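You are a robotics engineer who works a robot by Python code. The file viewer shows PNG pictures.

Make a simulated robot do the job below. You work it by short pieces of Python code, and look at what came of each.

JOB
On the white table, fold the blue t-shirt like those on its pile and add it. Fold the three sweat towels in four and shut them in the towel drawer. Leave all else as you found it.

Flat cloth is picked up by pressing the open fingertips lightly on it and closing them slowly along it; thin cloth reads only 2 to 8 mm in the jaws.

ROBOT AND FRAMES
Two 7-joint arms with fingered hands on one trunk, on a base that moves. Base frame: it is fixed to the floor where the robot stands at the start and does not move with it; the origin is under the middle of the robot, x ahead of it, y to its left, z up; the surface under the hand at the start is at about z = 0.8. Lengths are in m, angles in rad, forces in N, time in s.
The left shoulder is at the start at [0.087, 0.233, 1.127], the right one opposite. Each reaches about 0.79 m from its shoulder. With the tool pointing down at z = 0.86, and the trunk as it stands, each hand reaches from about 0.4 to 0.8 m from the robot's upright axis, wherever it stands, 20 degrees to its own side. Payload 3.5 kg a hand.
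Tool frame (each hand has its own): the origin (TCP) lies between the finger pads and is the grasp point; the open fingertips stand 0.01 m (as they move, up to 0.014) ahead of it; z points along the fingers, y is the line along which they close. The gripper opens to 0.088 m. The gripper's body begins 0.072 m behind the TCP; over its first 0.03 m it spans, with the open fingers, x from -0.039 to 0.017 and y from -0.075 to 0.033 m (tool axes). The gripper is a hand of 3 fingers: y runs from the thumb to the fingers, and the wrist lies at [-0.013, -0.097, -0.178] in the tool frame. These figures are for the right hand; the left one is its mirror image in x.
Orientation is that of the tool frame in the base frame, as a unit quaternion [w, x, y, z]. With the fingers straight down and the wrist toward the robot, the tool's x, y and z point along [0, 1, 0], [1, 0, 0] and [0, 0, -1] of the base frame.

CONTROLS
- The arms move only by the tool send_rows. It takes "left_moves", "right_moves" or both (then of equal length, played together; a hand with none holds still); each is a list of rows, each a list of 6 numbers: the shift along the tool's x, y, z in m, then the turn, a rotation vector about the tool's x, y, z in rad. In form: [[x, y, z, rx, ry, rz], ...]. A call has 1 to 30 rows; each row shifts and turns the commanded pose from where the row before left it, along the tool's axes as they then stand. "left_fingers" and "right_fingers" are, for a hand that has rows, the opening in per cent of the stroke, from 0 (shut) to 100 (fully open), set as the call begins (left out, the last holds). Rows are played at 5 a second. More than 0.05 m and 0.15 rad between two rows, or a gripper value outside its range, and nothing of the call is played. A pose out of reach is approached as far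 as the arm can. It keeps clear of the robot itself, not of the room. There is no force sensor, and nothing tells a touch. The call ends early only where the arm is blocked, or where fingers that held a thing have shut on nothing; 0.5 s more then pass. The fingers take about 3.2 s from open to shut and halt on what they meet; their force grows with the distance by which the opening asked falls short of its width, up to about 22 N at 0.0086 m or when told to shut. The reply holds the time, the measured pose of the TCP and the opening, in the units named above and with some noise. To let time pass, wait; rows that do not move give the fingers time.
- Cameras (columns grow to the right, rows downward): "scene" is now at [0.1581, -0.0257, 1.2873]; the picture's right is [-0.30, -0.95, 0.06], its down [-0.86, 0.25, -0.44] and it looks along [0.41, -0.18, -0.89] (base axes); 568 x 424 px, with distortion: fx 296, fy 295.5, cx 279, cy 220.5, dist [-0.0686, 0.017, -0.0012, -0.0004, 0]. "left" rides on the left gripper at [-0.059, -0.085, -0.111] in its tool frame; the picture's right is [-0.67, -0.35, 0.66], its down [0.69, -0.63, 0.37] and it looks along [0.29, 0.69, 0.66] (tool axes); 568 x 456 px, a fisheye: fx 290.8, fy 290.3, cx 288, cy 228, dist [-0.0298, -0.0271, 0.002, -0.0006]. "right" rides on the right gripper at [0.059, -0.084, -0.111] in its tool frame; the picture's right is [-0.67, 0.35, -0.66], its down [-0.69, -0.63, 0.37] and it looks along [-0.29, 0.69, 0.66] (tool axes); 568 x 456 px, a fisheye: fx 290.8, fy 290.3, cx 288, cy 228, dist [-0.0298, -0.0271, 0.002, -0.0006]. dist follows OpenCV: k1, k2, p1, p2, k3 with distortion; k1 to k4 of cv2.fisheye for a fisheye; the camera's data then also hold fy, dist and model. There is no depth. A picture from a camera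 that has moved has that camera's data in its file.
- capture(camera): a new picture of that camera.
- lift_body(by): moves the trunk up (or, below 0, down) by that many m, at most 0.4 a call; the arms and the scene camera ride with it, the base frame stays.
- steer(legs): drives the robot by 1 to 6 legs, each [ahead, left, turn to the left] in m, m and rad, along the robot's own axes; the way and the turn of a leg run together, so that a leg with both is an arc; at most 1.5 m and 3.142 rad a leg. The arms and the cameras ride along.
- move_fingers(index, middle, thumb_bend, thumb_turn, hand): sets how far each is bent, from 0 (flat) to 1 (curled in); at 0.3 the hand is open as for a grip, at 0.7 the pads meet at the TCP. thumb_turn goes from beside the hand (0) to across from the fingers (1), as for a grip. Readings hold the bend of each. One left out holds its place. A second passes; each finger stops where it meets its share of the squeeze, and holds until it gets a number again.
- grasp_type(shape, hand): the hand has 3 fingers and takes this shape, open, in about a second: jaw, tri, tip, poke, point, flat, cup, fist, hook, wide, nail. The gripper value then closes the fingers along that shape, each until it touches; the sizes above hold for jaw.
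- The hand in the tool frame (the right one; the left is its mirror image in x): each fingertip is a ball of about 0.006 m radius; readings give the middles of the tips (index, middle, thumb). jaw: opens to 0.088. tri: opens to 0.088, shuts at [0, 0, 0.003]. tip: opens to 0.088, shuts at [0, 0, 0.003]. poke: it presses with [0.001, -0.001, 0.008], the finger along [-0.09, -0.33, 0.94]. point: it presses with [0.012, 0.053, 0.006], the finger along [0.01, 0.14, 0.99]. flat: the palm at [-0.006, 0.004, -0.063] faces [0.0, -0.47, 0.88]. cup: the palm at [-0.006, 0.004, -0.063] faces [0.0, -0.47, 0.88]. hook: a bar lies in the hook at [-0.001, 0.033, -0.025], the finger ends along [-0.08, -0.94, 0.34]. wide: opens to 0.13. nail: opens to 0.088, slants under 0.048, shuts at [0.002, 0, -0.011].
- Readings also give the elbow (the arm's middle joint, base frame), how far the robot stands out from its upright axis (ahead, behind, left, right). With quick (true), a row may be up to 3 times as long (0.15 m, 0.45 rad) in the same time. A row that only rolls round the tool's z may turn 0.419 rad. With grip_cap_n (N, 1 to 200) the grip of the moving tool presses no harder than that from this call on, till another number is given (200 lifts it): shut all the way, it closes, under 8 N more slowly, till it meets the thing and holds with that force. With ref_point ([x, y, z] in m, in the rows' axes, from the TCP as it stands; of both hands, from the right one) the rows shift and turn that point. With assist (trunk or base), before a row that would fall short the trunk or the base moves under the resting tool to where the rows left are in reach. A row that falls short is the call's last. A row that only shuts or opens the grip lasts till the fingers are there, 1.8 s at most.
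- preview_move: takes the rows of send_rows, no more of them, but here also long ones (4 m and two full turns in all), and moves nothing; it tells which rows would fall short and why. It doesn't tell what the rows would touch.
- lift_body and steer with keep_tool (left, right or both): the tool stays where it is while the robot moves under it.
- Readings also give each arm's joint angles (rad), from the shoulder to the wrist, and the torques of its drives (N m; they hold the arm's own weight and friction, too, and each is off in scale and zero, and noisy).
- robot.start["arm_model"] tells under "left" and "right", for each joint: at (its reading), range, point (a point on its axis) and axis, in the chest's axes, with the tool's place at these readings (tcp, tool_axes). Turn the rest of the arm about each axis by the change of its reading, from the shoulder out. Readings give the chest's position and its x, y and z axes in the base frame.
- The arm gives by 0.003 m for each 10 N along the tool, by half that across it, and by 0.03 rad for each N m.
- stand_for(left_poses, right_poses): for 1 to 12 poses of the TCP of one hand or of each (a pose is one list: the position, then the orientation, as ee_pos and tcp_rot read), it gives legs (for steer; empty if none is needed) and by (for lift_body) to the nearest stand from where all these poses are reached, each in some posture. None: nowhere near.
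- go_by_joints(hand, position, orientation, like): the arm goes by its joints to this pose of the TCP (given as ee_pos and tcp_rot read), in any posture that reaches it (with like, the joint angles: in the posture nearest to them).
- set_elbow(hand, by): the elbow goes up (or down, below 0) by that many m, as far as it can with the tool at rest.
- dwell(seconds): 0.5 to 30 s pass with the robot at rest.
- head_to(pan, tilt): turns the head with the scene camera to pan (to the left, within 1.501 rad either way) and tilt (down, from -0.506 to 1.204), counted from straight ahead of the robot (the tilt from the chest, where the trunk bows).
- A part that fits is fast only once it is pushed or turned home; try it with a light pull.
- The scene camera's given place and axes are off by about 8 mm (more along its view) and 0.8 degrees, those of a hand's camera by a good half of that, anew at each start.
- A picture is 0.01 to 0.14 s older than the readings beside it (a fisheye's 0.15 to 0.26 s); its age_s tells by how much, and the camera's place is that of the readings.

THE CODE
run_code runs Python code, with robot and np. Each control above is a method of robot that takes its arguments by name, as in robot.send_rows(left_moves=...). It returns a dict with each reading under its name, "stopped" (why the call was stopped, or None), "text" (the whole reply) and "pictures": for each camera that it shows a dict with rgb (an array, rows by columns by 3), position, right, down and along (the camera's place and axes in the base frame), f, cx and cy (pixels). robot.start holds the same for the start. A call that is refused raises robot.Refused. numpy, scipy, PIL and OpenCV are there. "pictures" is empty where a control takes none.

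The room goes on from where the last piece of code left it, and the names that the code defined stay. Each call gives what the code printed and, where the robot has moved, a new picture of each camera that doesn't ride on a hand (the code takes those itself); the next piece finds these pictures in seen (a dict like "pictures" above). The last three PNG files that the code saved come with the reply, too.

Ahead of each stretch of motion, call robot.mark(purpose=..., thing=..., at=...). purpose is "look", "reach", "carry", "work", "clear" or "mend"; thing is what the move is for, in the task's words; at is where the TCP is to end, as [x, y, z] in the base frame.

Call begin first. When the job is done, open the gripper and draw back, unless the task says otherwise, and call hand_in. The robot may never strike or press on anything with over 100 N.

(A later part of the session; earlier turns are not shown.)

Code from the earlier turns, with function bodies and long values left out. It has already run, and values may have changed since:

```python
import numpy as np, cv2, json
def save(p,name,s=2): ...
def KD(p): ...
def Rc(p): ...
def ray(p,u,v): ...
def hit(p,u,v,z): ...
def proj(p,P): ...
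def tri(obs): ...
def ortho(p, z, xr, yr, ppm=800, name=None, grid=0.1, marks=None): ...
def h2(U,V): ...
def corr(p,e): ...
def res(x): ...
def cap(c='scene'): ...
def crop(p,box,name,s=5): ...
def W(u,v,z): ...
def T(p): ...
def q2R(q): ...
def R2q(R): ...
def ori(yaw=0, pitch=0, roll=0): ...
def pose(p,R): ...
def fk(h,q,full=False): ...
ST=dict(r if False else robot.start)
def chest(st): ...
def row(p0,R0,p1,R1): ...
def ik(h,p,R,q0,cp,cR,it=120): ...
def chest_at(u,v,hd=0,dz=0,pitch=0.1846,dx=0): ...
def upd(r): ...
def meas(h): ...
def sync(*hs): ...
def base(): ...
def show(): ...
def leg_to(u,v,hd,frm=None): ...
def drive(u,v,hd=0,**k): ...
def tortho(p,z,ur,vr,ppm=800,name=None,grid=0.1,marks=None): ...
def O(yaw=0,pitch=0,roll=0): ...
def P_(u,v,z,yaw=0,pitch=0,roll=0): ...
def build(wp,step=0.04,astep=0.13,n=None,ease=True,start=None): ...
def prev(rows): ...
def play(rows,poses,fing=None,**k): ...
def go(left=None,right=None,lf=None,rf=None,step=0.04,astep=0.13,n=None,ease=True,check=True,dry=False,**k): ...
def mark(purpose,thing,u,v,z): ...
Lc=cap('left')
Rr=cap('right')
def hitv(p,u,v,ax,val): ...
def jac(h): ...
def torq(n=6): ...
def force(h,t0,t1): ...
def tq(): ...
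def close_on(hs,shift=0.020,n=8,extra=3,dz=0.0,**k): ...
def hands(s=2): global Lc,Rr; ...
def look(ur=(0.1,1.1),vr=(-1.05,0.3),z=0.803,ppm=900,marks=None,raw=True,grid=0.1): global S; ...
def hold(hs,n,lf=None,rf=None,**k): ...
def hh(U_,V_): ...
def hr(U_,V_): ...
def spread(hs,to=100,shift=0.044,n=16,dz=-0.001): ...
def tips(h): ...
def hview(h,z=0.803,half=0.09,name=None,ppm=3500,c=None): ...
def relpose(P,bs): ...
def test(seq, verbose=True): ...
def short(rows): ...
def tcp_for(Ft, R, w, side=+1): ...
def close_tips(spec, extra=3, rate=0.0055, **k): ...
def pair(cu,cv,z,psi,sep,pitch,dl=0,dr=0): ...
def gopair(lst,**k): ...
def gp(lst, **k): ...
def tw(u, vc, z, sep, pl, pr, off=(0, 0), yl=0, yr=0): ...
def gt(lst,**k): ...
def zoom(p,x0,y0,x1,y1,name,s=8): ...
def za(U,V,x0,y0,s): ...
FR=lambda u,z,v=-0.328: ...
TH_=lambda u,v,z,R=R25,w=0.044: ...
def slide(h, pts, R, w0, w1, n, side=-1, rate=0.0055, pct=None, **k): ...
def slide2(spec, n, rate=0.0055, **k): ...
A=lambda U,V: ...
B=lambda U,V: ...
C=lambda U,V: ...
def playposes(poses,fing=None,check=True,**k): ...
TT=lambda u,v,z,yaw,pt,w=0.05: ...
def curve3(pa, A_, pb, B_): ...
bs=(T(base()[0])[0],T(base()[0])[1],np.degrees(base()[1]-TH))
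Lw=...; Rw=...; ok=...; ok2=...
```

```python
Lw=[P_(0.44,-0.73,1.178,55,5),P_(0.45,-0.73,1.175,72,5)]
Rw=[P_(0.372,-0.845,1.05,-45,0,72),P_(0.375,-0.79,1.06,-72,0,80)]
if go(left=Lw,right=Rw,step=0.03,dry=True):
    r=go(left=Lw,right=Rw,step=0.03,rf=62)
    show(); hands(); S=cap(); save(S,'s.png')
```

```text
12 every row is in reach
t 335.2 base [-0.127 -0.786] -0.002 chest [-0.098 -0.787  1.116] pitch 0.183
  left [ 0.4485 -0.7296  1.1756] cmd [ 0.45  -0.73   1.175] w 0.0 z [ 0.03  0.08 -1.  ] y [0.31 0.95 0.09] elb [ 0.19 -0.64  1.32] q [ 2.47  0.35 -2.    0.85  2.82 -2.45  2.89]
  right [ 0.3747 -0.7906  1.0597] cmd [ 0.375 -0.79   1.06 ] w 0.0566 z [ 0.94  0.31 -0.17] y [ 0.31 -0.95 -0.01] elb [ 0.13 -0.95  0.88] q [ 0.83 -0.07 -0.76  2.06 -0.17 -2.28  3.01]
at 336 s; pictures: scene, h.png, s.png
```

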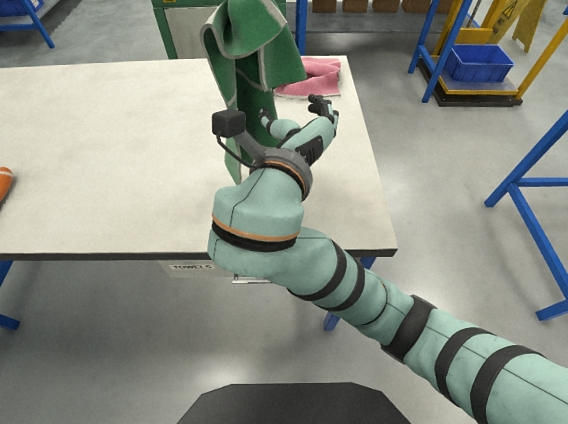

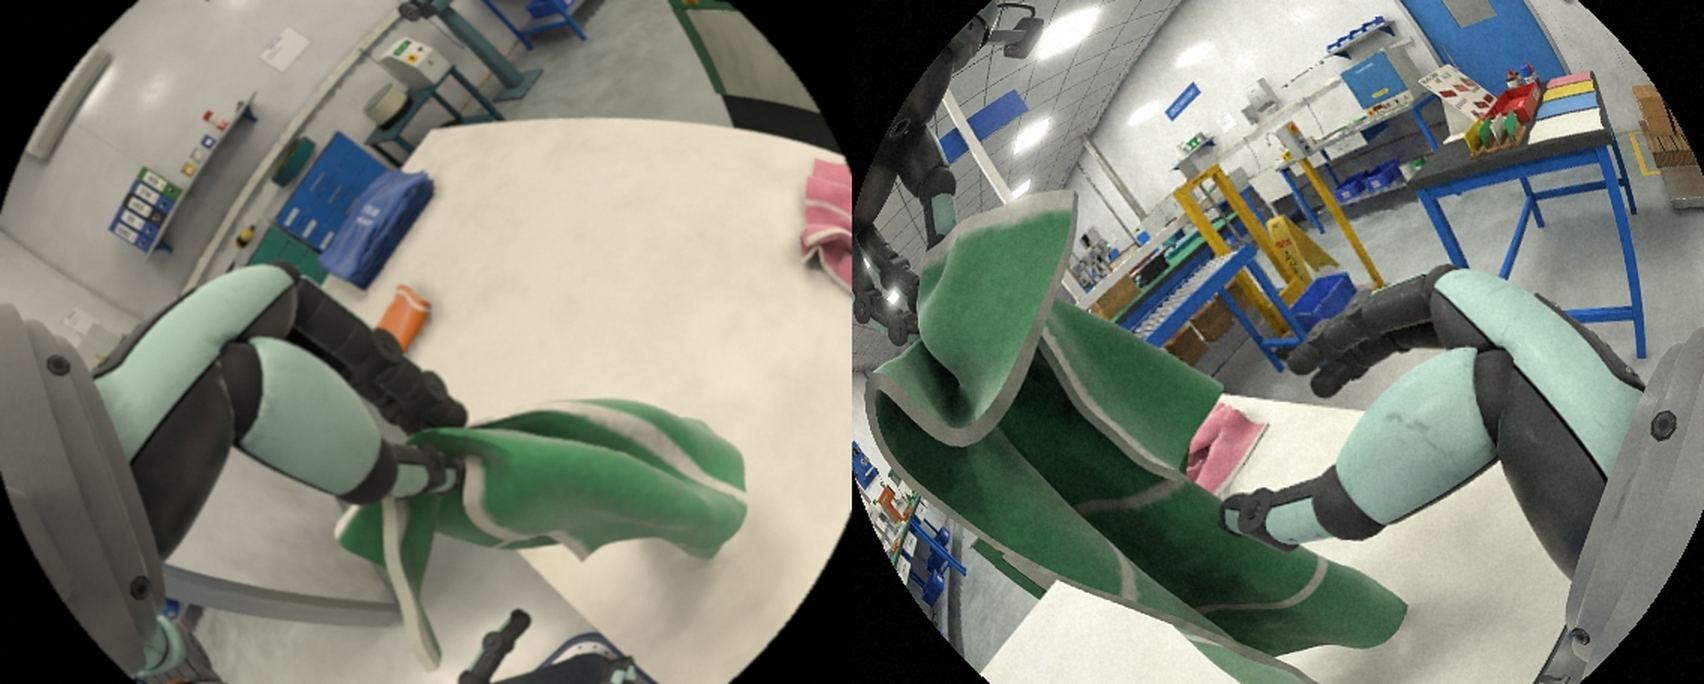

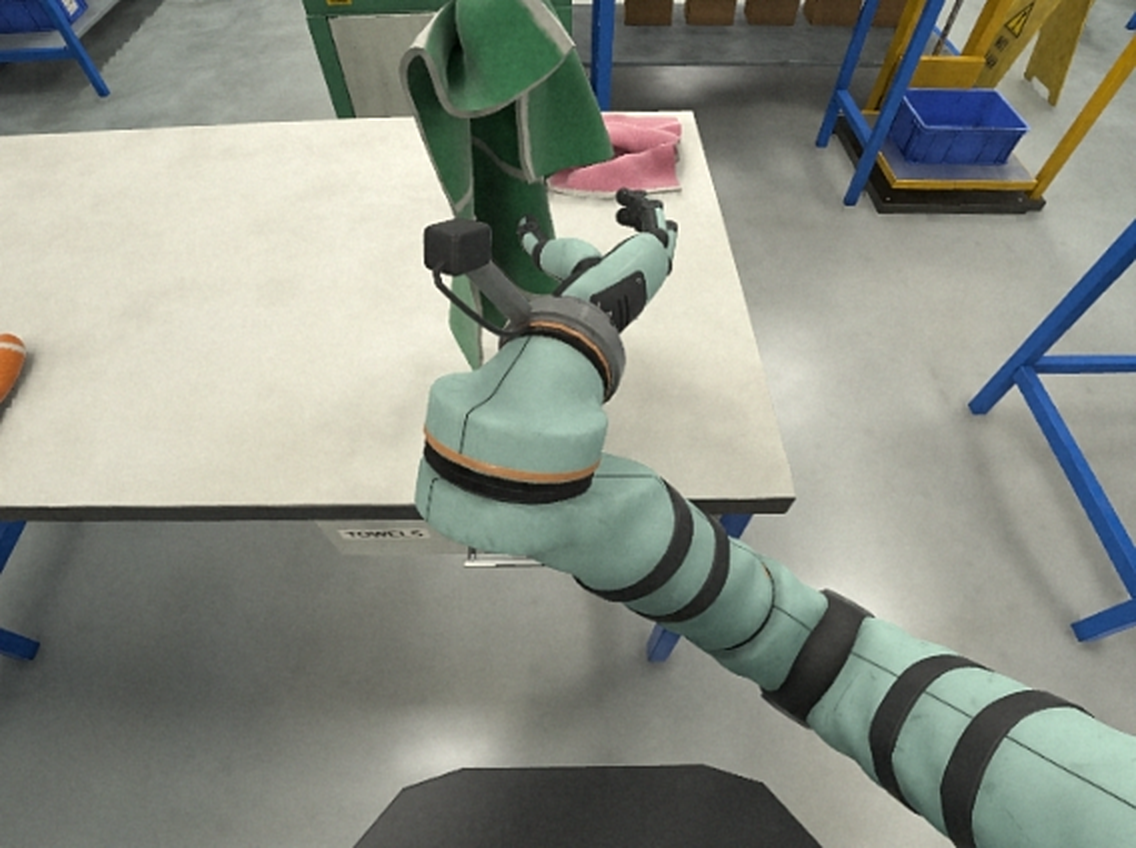

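```python
hands(); S=cap(); save(S,'s.png')
for n,a,b,c in [('corner',(531,181),(1183,479),(584,560)),('wingtip',(613,155),(1222,387),(746,503))]:
    X,e=tri([(S,*h2(*a)),(Rr,*hr(*b)),(Lc,*hh(*c))]); print(n,T(X).round(4),np.round(e,4))
hemS=[h2(*p) for p in [(531,181),(526,160),(523,135),(521,105)]]
hemR=[hr(*p) for p in [(1183,479),(1150,463),(1120,442),(1090,408),(1062,370),(1042,340)]]
print(curve3(S,hemS,Rr,hemR).round(4))
sideR=[hr(*p) for p in [(1183,479),(1189,455),(1196,430),(1210,410),(1222,392)]]
sideS=[h2(*p) for p in [(531,181),(550,176),(570,169),(590,164),(613,157)]]
print(curve3(Rr,sideR,S,sideS).round(4))
```

```text
corner [ 0.4195 -0.7598  1.0544] [0.0024 0.0022 0.0005]
wingtip [ 0.4913 -0.822   1.0345] [0.0037 0.0032 0.0067]
[[ 0.4394 -0.7603  1.044   0.0001  0.1256]
 [ 0.4508 -0.757   1.054   0.      0.9548]
 [ 0.4626 -0.7553  1.0669  0.0001  1.8844]
 [ 0.4552 -0.7557  1.0926  0.      2.9648]]
[[ 0.4737 -0.7647  1.0236  0.      0.3819]
 [ 0.4324 -0.7703  1.0509  0.      0.6834]
 [ 0.4056 -0.7748  1.0688  0.      0.9849]
 [ 0.4388 -0.7941  1.0546  0.      2.3317]
 [ 0.4605 -0.8124  1.0462  0.      3.4171]]
at 336 s; pictures: h.png, s.png
```

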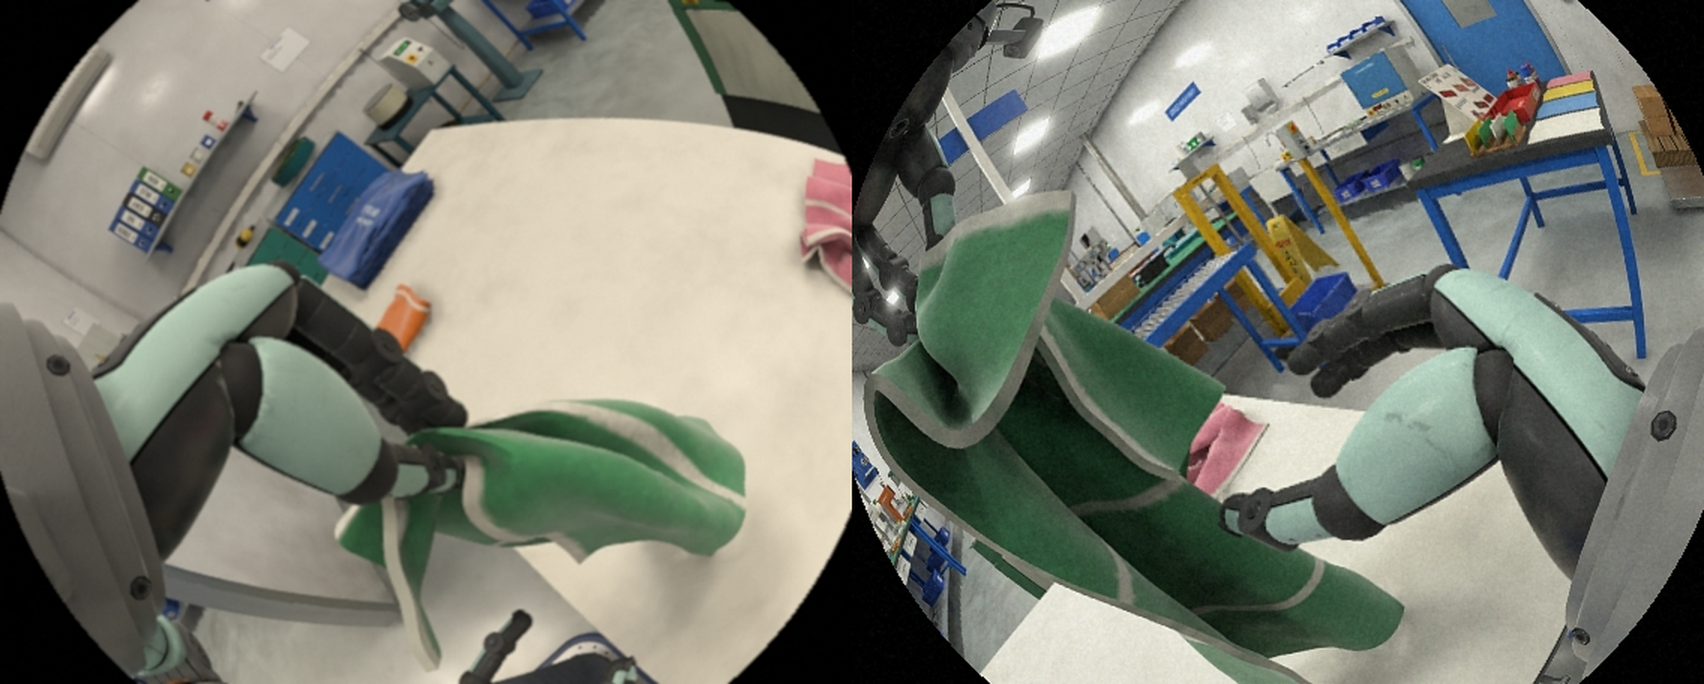

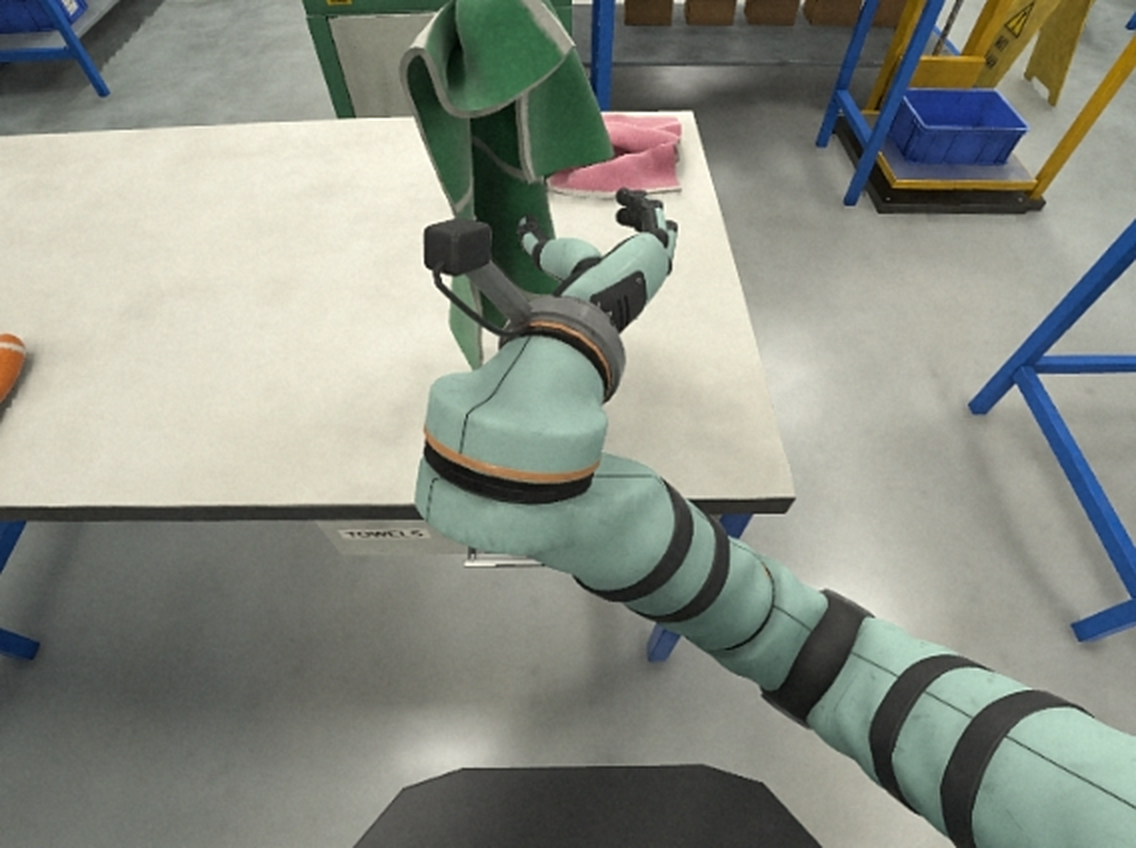

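```python
for yr,rl in [(-92,75),(-88,70),(-84,70),(-80,70),(-76,75)]:
    Rw=[P_(0.400,-0.776,1.072,(yr-72)/2,0,(rl+80)/2),P_(0.441,-0.768,1.076,yr,0,rl)]
    if go(right=Rw,step=0.015,dry=True):
        r=go(right=Rw,step=0.015); print(yr,rl); break
show(); print(np.round(tips('right'),4)); hands(); S=cap(); crop(S,(190,0,350,130),'s.png',6)
```

```text
7 right hand would fall short: row 4, 5, 6, 7 (row 4: the arm would meet the robot's body; short by 0.013 m and 0.052 rad; another posture of the arm reaches the last pose; with assist the robot looks for a place from which the rows are in reach)
7 right hand would fall short: row 4, 5, 6, 7 (row 4: the arm would meet the robot's body; short by 0.007 m and 0.035 rad; another posture of the arm reaches the last pose; with assist the robot looks for a place from which the rows are in reach)
7 right hand would fall short: row 5, 6, 7 (row 5: the arm would meet the robot's body; short by 0.004 m and 0.017 rad; another posture of the arm reaches the last pose; with assist the robot looks for a place from which the rows are in reach)
7 every row is in reach
-80 70
t 337.5 base [-0.127 -0.787] -0.002 chest [-0.098 -0.787  1.115] pitch 0.183
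  left [ 0.4485 -0.7294  1.1756] cmd [ 0.45  -0.73   1.175] w 0.0 z [ 0.03  0.08 -1.  ] y [0.31 0.95 0.09] elb [ 0.19 -0.64  1.32] q [ 2.47  0.35 -2.    0.86  2.82 -2.45  2.89]
  right [ 0.4405 -0.7679  1.0763] cmd [ 0.441 -0.768  1.076] w 0.0566 z [ 0.93  0.17 -0.34] y [ 0.18 -0.98 -0.  ] elb [ 0.16 -0.89  0.93] q [ 1.07 -0.24 -0.52  1.68 -0.12 -2.34  3.  ]
[[ 0.4507 -0.7998  1.0801]
 [ 0.4464 -0.8007  1.0666]
 [ 0.4372 -0.7343  1.0753]]
at 338 s; pictures: scene, h.png, s.png
```

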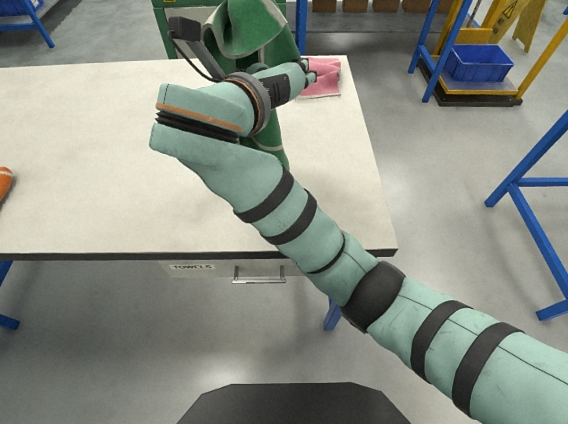

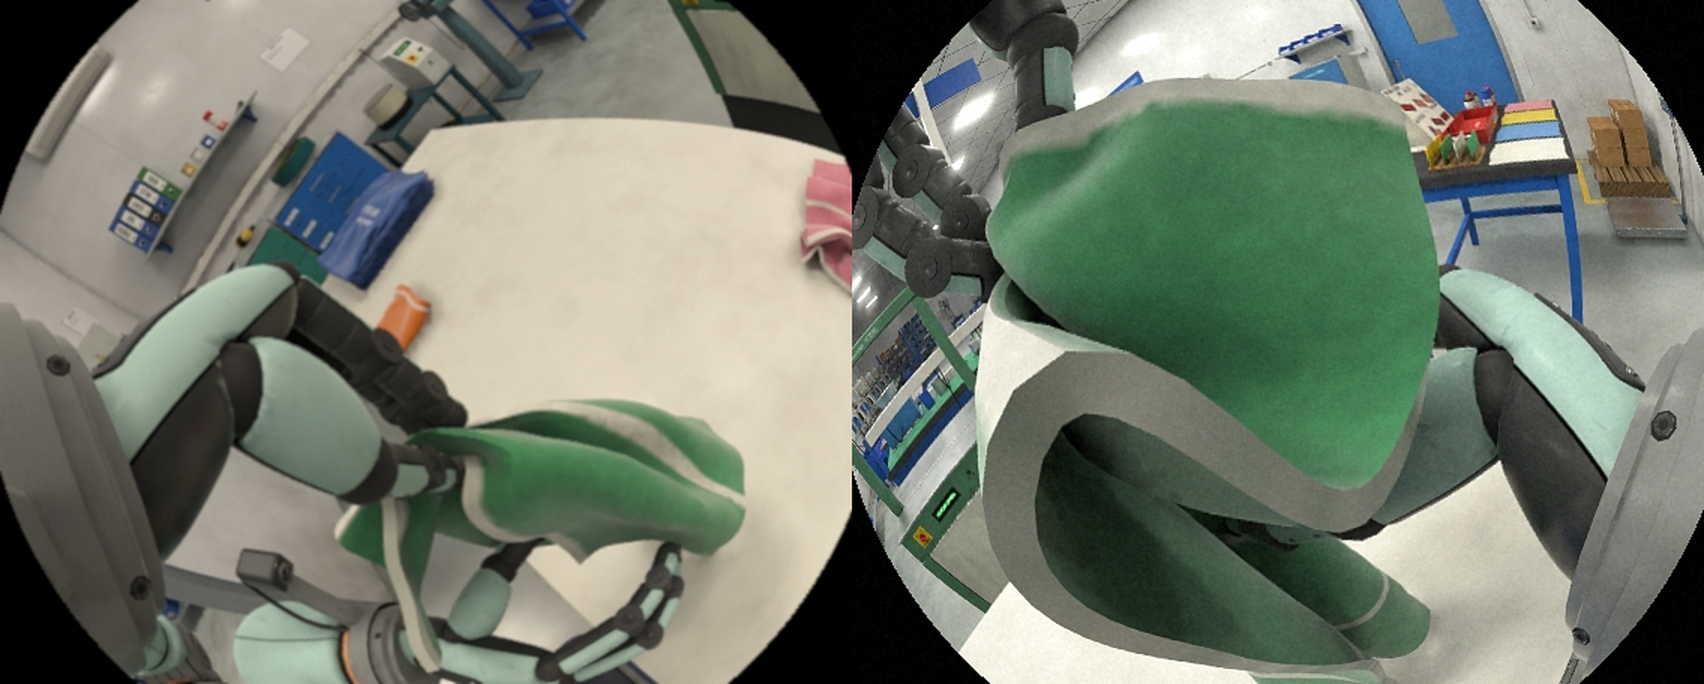

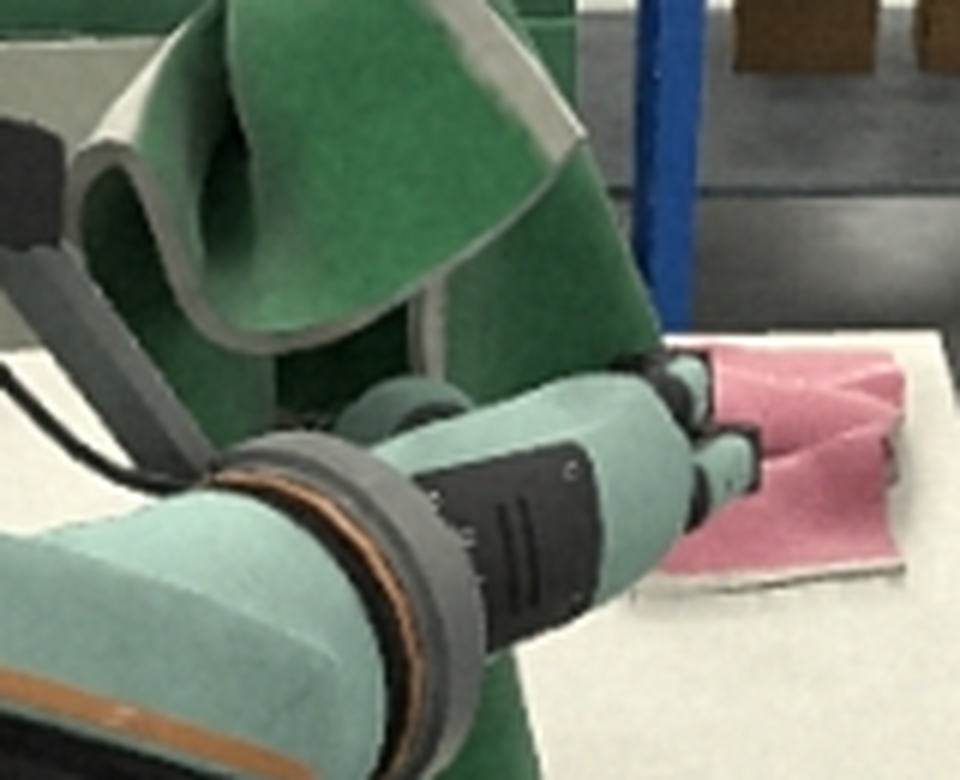

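```python
r=go(left=[P_(0.441,-0.731,1.175,72,5)],right=[P_(0.441,-0.768,1.074,-80,0,70)],n=3)
r=hold(['right'],12,rf=0,grip_cap_n=13)
print(ST['right_gripper_width'],ST['right_fingertips']); hands(); S=cap(); crop(S,(190,0,350,130),'s.png',6)
```

```text
0.0073 [[0.004, 0.0089, 0.0038], [-0.009, 0.0084, 0.003], [0.0004, -0.0054, 0.0011]]
at 343 s; pictures: scene, h.png, s.png
```

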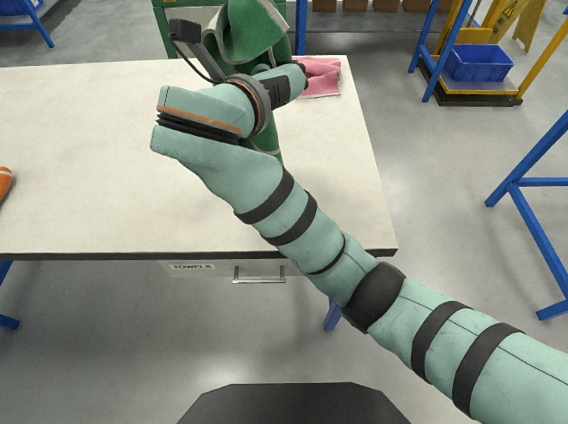

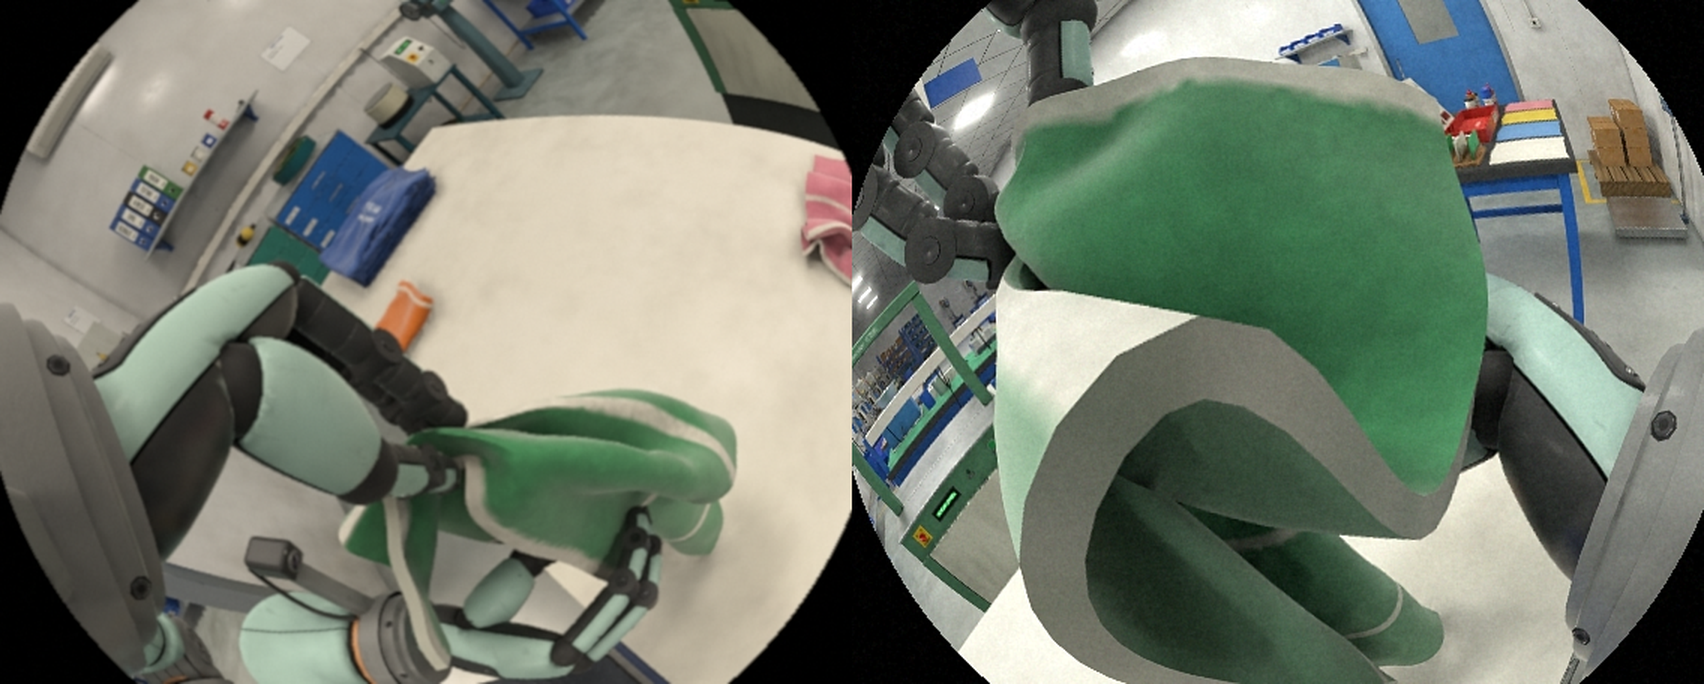

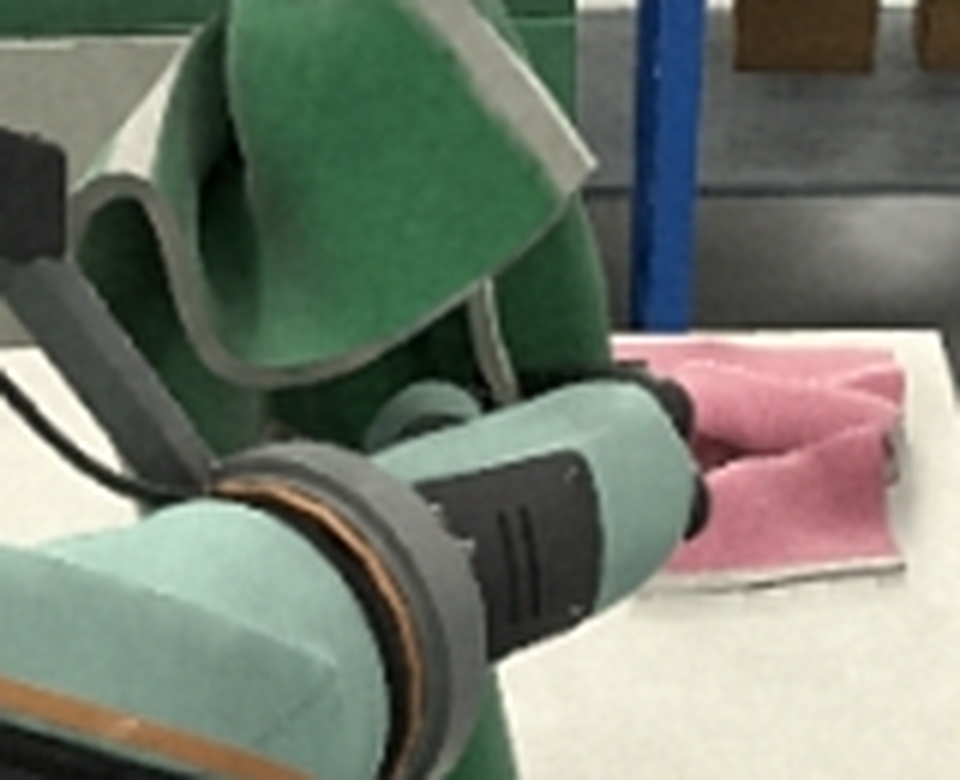

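```python
mark('reach','green towel',0.43,-0.68,1.05)
Lw=[P_(0.437,-0.72,1.168,35,4,-8),P_(0.43,-0.705,1.165,2,2,-28),P_(0.43,-0.71,1.16,0,0,-48)]
Rw=[P_(0.437,-0.805,1.10,-45,0,60),P_(0.43,-0.815,1.18,-10,0,35),P_(0.43,-0.79,1.24,0,0,20)]
if go(left=Lw,right=Rw,step=0.025,dry=True):
    r=go(left=Lw,right=Rw,step=0.025)
    print(ST['right_gripper_width'],ST['right_fingertips']); show(); hands()
```

```text
16 every row is in reach
0.0064 [[0.0039, 0.0082, 0.0035], [-0.009, 0.0077, 0.0029], [0.0025, -0.0062, 0.0012]]
t 346.3 base [-0.127 -0.787] -0.002 chest [-0.097 -0.786  1.115] pitch 0.184
  left [ 0.4284 -0.7088  1.161 ] cmd [ 0.43 -0.71  1.16] w 0.0 z [ 0.   -0.75 -0.67] y [ 1. -0.  0.] elb [ 0.16 -0.34  1.22] q [ 1.8   1.3  -1.17  1.88  1.83 -0.89  1.67]
  right [ 0.4298 -0.7899  1.2397] cmd [ 0.43 -0.79  1.24] w 0.0064 z [-0.    0.34 -0.94] y [ 1. -0. -0.] elb [ 0.26 -1.03  1.18] q [ 1.82  0.47 -0.39  1.4   1.9  -2.47  2.05]
at 346 s; pictures: scene, h.png
```

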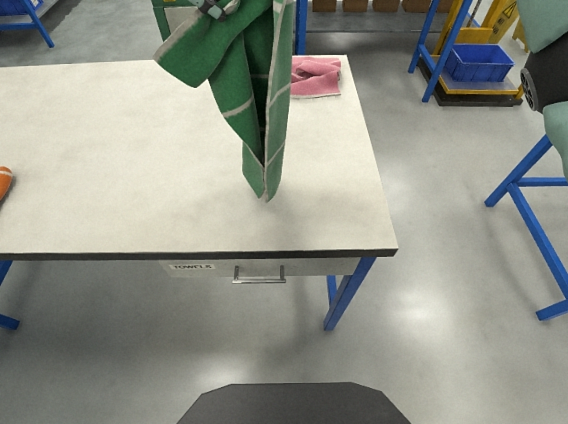

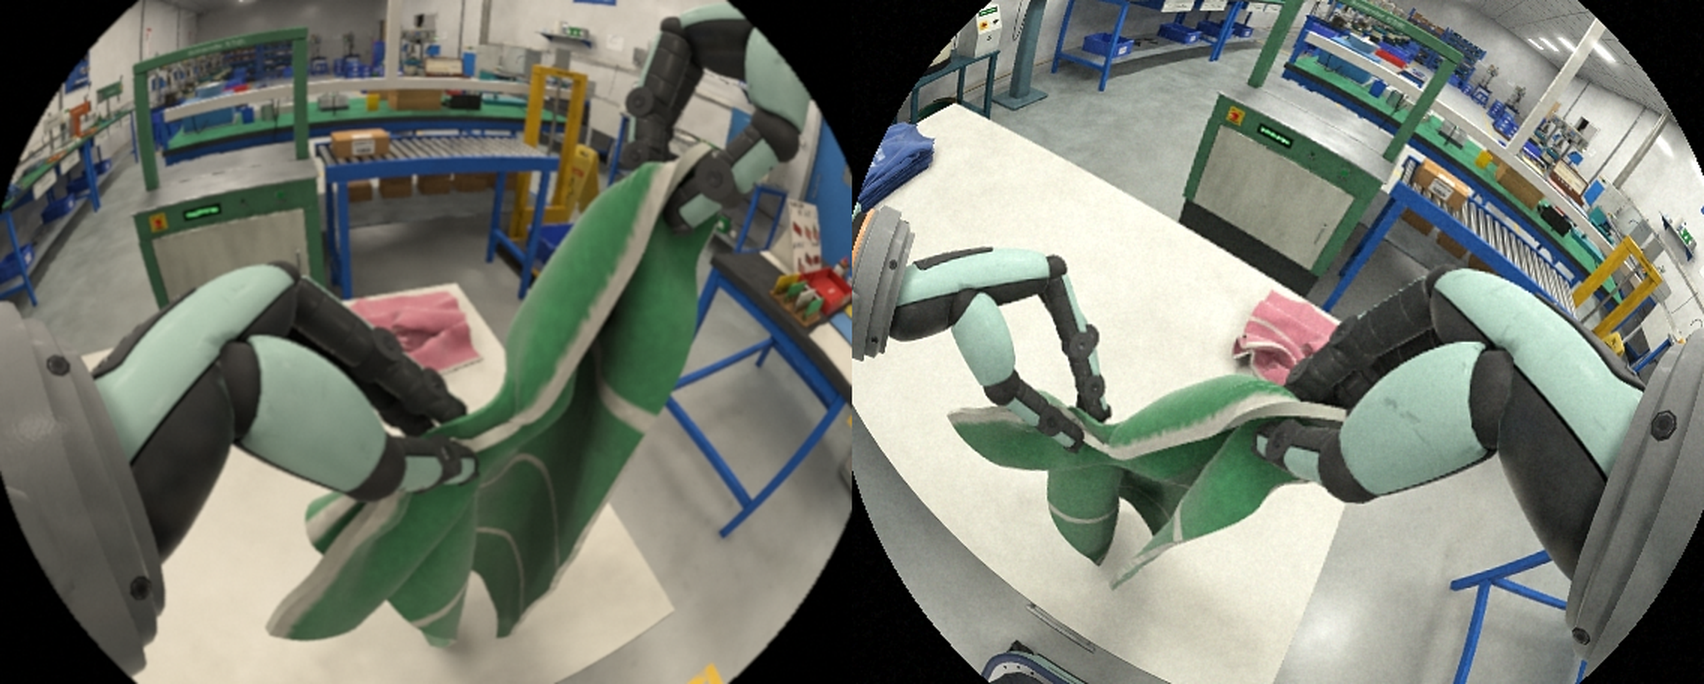

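```python
r=hold(['left'],3,lf=65)
Lw=[P_(0.43,-0.675,1.185,0,0,-50),P_(0.40,-0.62,1.14,10,0,-60),P_(0.385,-0.625,1.07,25,0,-70)]
r=go(left=Lw,step=0.03)
show(); hands(); S=cap(); save(S,'s.png')
```

```text
t 354.6 base [-0.127 -0.786] -0.002 chest [-0.098 -0.786  1.116] pitch 0.183
  left [ 0.3835 -0.6251  1.07  ] cmd [ 0.385 -0.625  1.07 ] w 0.0574 z [ 0.4  -0.85 -0.34] y [0.91 0.42 0.  ] elb [ 0.07 -0.27  1.15] q [ 1.09  1.59 -0.89  2.41  0.57 -0.76  2.93]
  right [ 0.4297 -0.7897  1.2401] cmd [ 0.43 -0.79  1.24] w 0.0062 z [-0.    0.34 -0.94] y [ 1. -0. -0.] elb [ 0.26 -1.03  1.18] q [ 1.81  0.47 -0.39  1.4   1.89 -2.47  2.05]
at 355 s; pictures: scene, h.png, s.png
```

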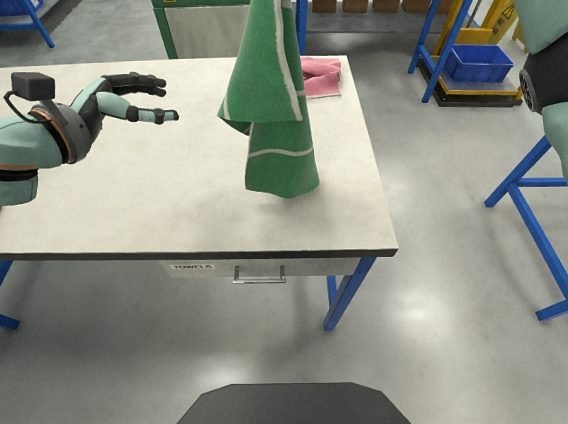

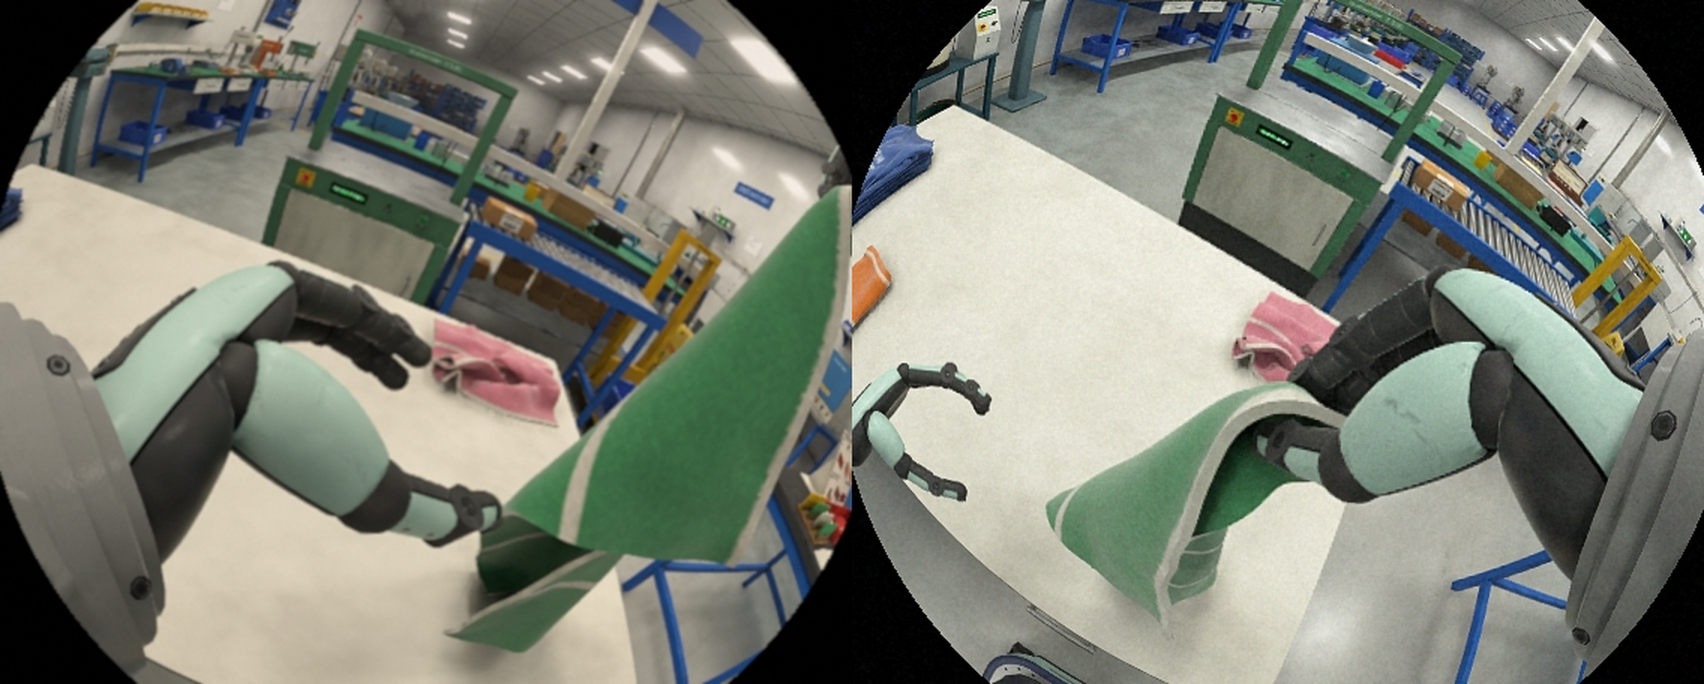

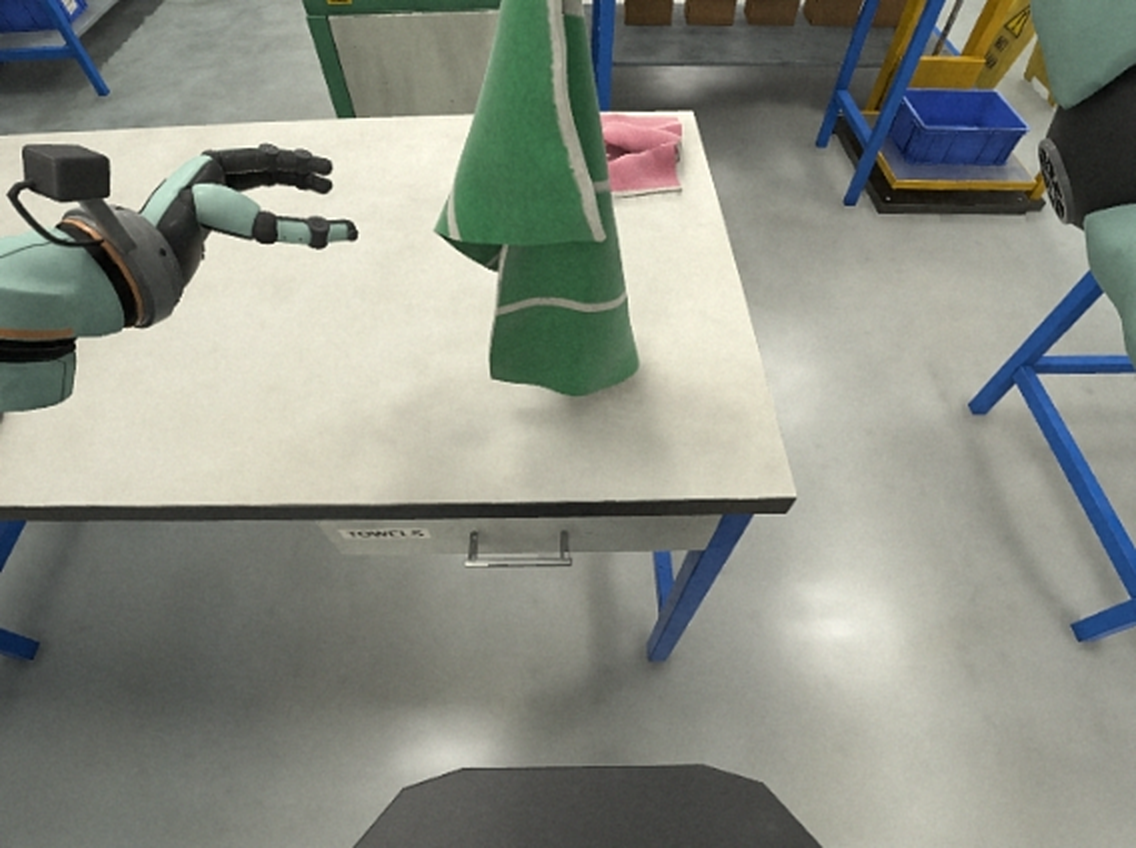

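```python
for n,a,b,c in [('corner',(606,240),(1166,622),(731,564)),('stripe',(455,238),(1052,522),(568,540))]:
    X,e=tri([(S,*h2(*a)),(Rr,*hr(*b)),(Lc,*hh(*c))]); print(n,T(X).round(4),np.round(e,4))
hemS=[h2(*p) for p in [(606,240),(595,200),(580,160),(568,110),(565,50)]]
hemL=[hh(*p) for p in [(731,564),(760,515),(785,460),(812,400),(838,330),(848,250)]]
print(curve3(S,hemS,Lc,hemL).round(4))
sideS=[h2(*p) for p in [(585,241),(560,242),(530,244),(490,243)]]
sideL=[hh(*p) for p in [(731,564),(680,560),(630,556),(590,548),(550,534),(505,508)]]
print(curve3(S,sideS,Lc,sideL).round(4))
for v in (-0.82,-0.85,-0.88):
  for u,yaw,rl in [(0.44,-75,20),(0.44,-85,20),(0.44,-90,30),(0.44,-100,35),(0.40,-90,30)]:
    print(u,v,yaw,rl,short([(bs,None,P_(u,v,1.24,yaw,0,rl))])[:110])
```

```text
corner [ 0.3584 -0.8102  1.0553] [0.0028 0.0041 0.0036]
stripe [ 0.3806 -0.7064  1.0374] [0.0015 0.0033 0.0041]
[[ 0.3542 -0.8093  1.0573  0.0017  0.    ]
 [ 0.3609 -0.8015  1.0803  0.0002  0.6533]
 [ 0.3665 -0.7921  1.1034  0.      1.3819]
 [ 0.3744 -0.7852  1.1292  0.      2.2613]
 [ 0.3835 -0.7839  1.1572  0.0001  3.1658]]
[[ 0.3664 -0.7964  1.0452  0.      0.6533]
 [ 0.3679 -0.7797  1.0436  0.      1.0302]
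 [ 0.3694 -0.7594  1.0412  0.      1.5578]
 [ 0.3655 -0.733   1.0458  0.      2.1106]]
0.44 -0.82 -75 20 every row is in reach
0.44 -0.82 -85 20 every row is in reach
0.44 -0.82 -90 30 right hand would fall short: row 1 (row 1: joint 5, 7 at its end (1 is at the shoulder); short by 0.001 m
0.44 -0.82 -100 35 right hand would fall short: row 1 (row 1: joint 5, 7 at its end (1 is at the shoulder); short by 0.003 m
0.4 -0.82 -90 30 right hand would fall short: row 1 (row 1: joint 1, 5, 7 at its end (1 is at the shoulder); short by 0.00
0.44 -0.85 -75 20 every row is in reach
0.44 -0.85 -85 20 every row is in reach
0.44 -0.85 -90 30 every row is in reach
0.44 -0.85 -100 35 right hand would fall short: row 1 (row 1: joint 3, 5, 7 at its end (1 is at the shoulder); short by 0.00
0.4 -0.85 -90 30 right hand would fall short: row 1 (row 1: joint 1, 7 at its end (1 is at the shoulder); short by 0.005 m
0.44 -0.88 -75 20 every row is in reach
0.44 -0.88 -85 20 every row is in reach
0.44 -0.88 -90 30 every row is in reach
0.44 -0.88 -100 35 right hand would fall short: row 1 (row 1: joint 3, 7 at its end (1 is at the shoulder); short by 0.007 m
0.4 -0.88 -90 30 right hand would fall short: row 1 (row 1: joint 1, 7 at its end (1 is at the shoulder); short by 0.007 m
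at 360 s; pictures: scene
```

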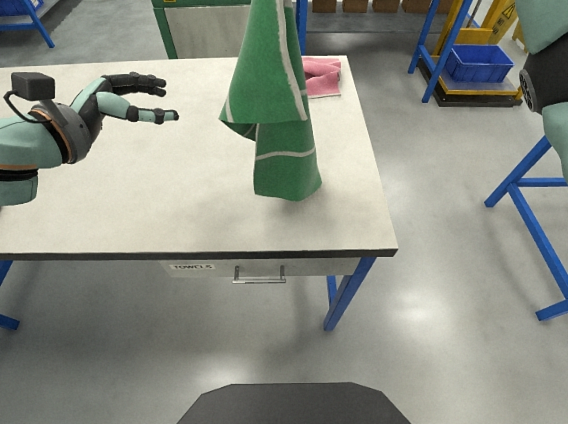

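```python
Rw=[P_(0.44,-0.825,1.24,-45,0,23),P_(0.445,-0.848,1.24,-80,0,27),P_(0.445,-0.85,1.24,-87,0,28)]
Lw=[P_(0.382,-0.655,1.07,40,0,-72),P_(0.372,-0.72,1.07,60,0,-74),P_(0.370,-0.762,1.075,72,0,-75)]
ok=go(left=Lw,right=Rw,step=0.03,dry=True)
ok2=test([(bs,Lw[0],Rw[0]),(bs,Lw[1],Rw[1]),(bs,Lw[2],Rw[2]),(bs,P_(0.447,-0.785,1.073,76,0,-72),Rw[2])])
if ok:
    r=go(left=Lw,right=Rw,step=0.03)
    show(); hands(); S=cap(); save(S,'s.png')
```

```text
15 every row is in reach
every row is in reach
t 363.9 base [-0.127 -0.786] -0.002 chest [-0.098 -0.787  1.116] pitch 0.183
  left [ 0.3691 -0.7616  1.0757] cmd [ 0.37  -0.762  1.075] w 0.0574 z [ 0.92 -0.3  -0.26] y [ 0.31  0.95 -0.  ] elb [ 0.14 -0.62  0.89] q [ 0.88 -0.05 -0.69  2.15  0.04 -2.49  3.01]
  right [ 0.445  -0.8507  1.2405] cmd [ 0.445 -0.85   1.24 ] w 0.0062 z [ 0.47  0.03 -0.88] y [ 0.05 -1.   -0.  ] elb [ 0.12 -0.94  1.39] q [ 2.8   0.38 -2.38  1.11  2.8  -1.91  3.02]
at 365 s; pictures: scene, h.png, s.png
```

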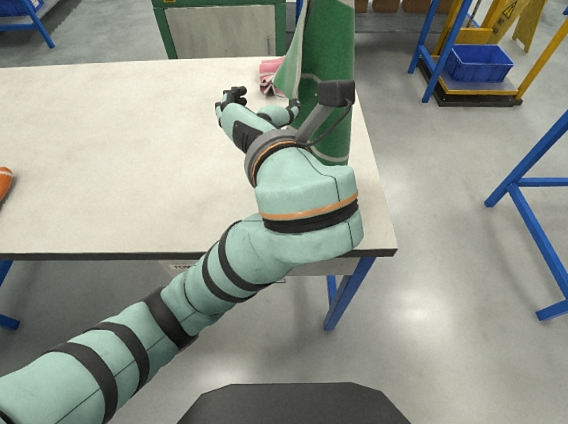

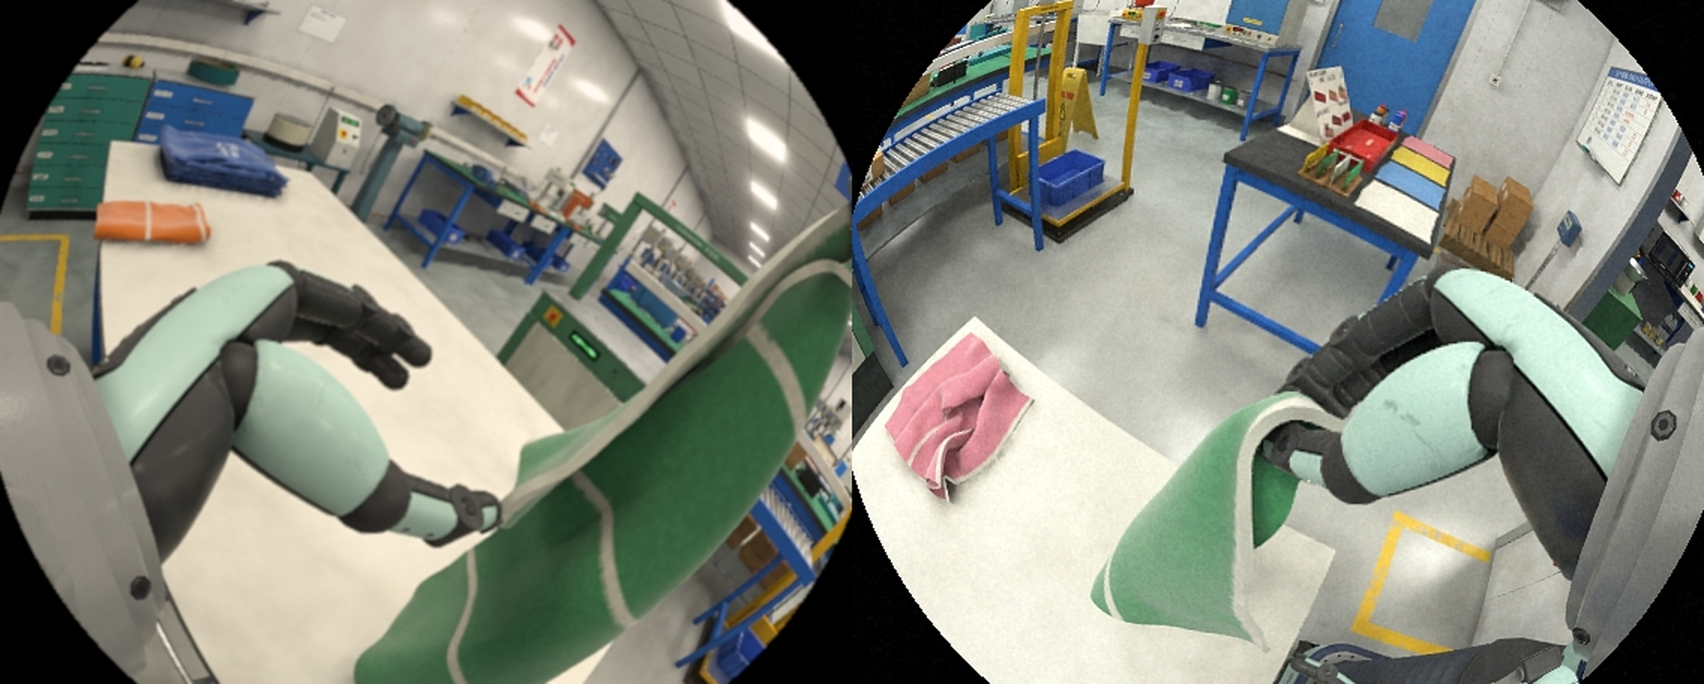

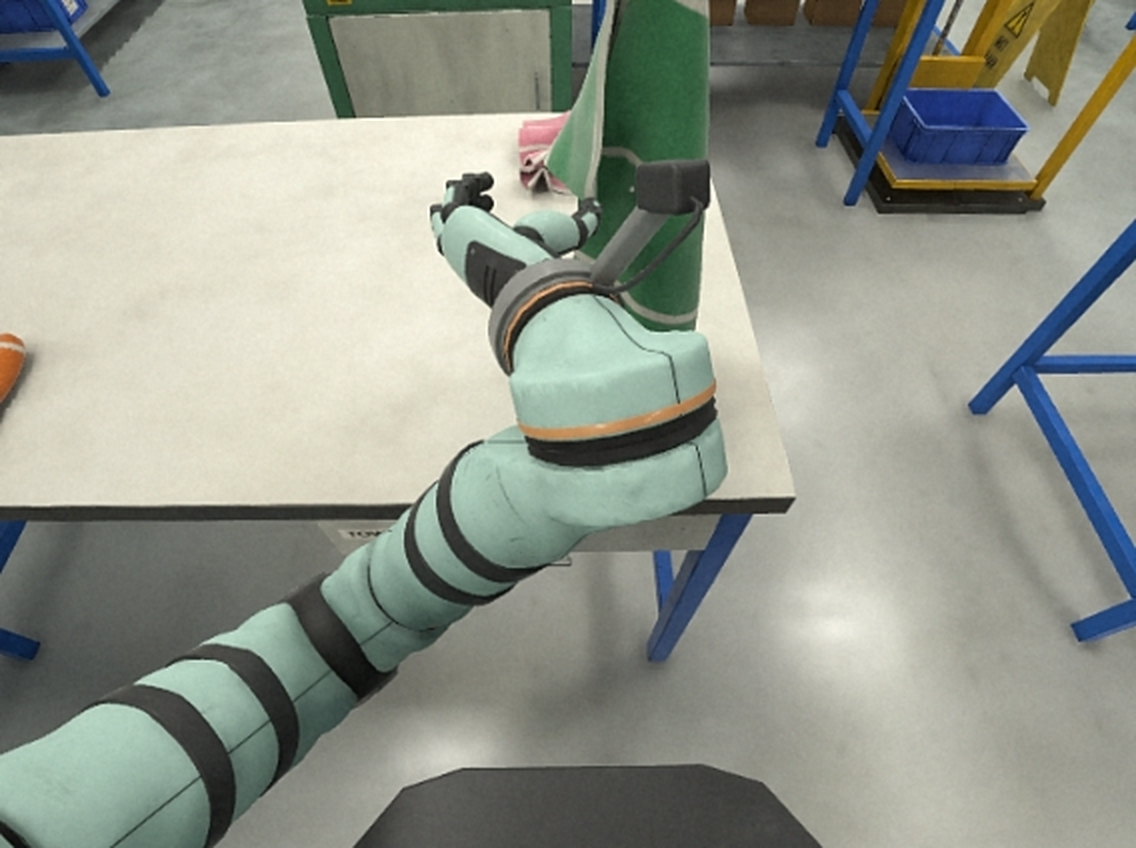

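```python
hands(); S=cap(); crop(S,(220,30,380,140),'s.png',6)
X,e=tri([(S,*h2(588,205)),(Rr,*hr(1267,650)),(Lc,*hh(503,525))]); print(T(X).round(4),np.round(e,4))
```

```text
[ 0.3812 -0.7996  1.0623] [0.0002 0.0021 0.002 ]
at 365 s; pictures: h.png, s.png
```

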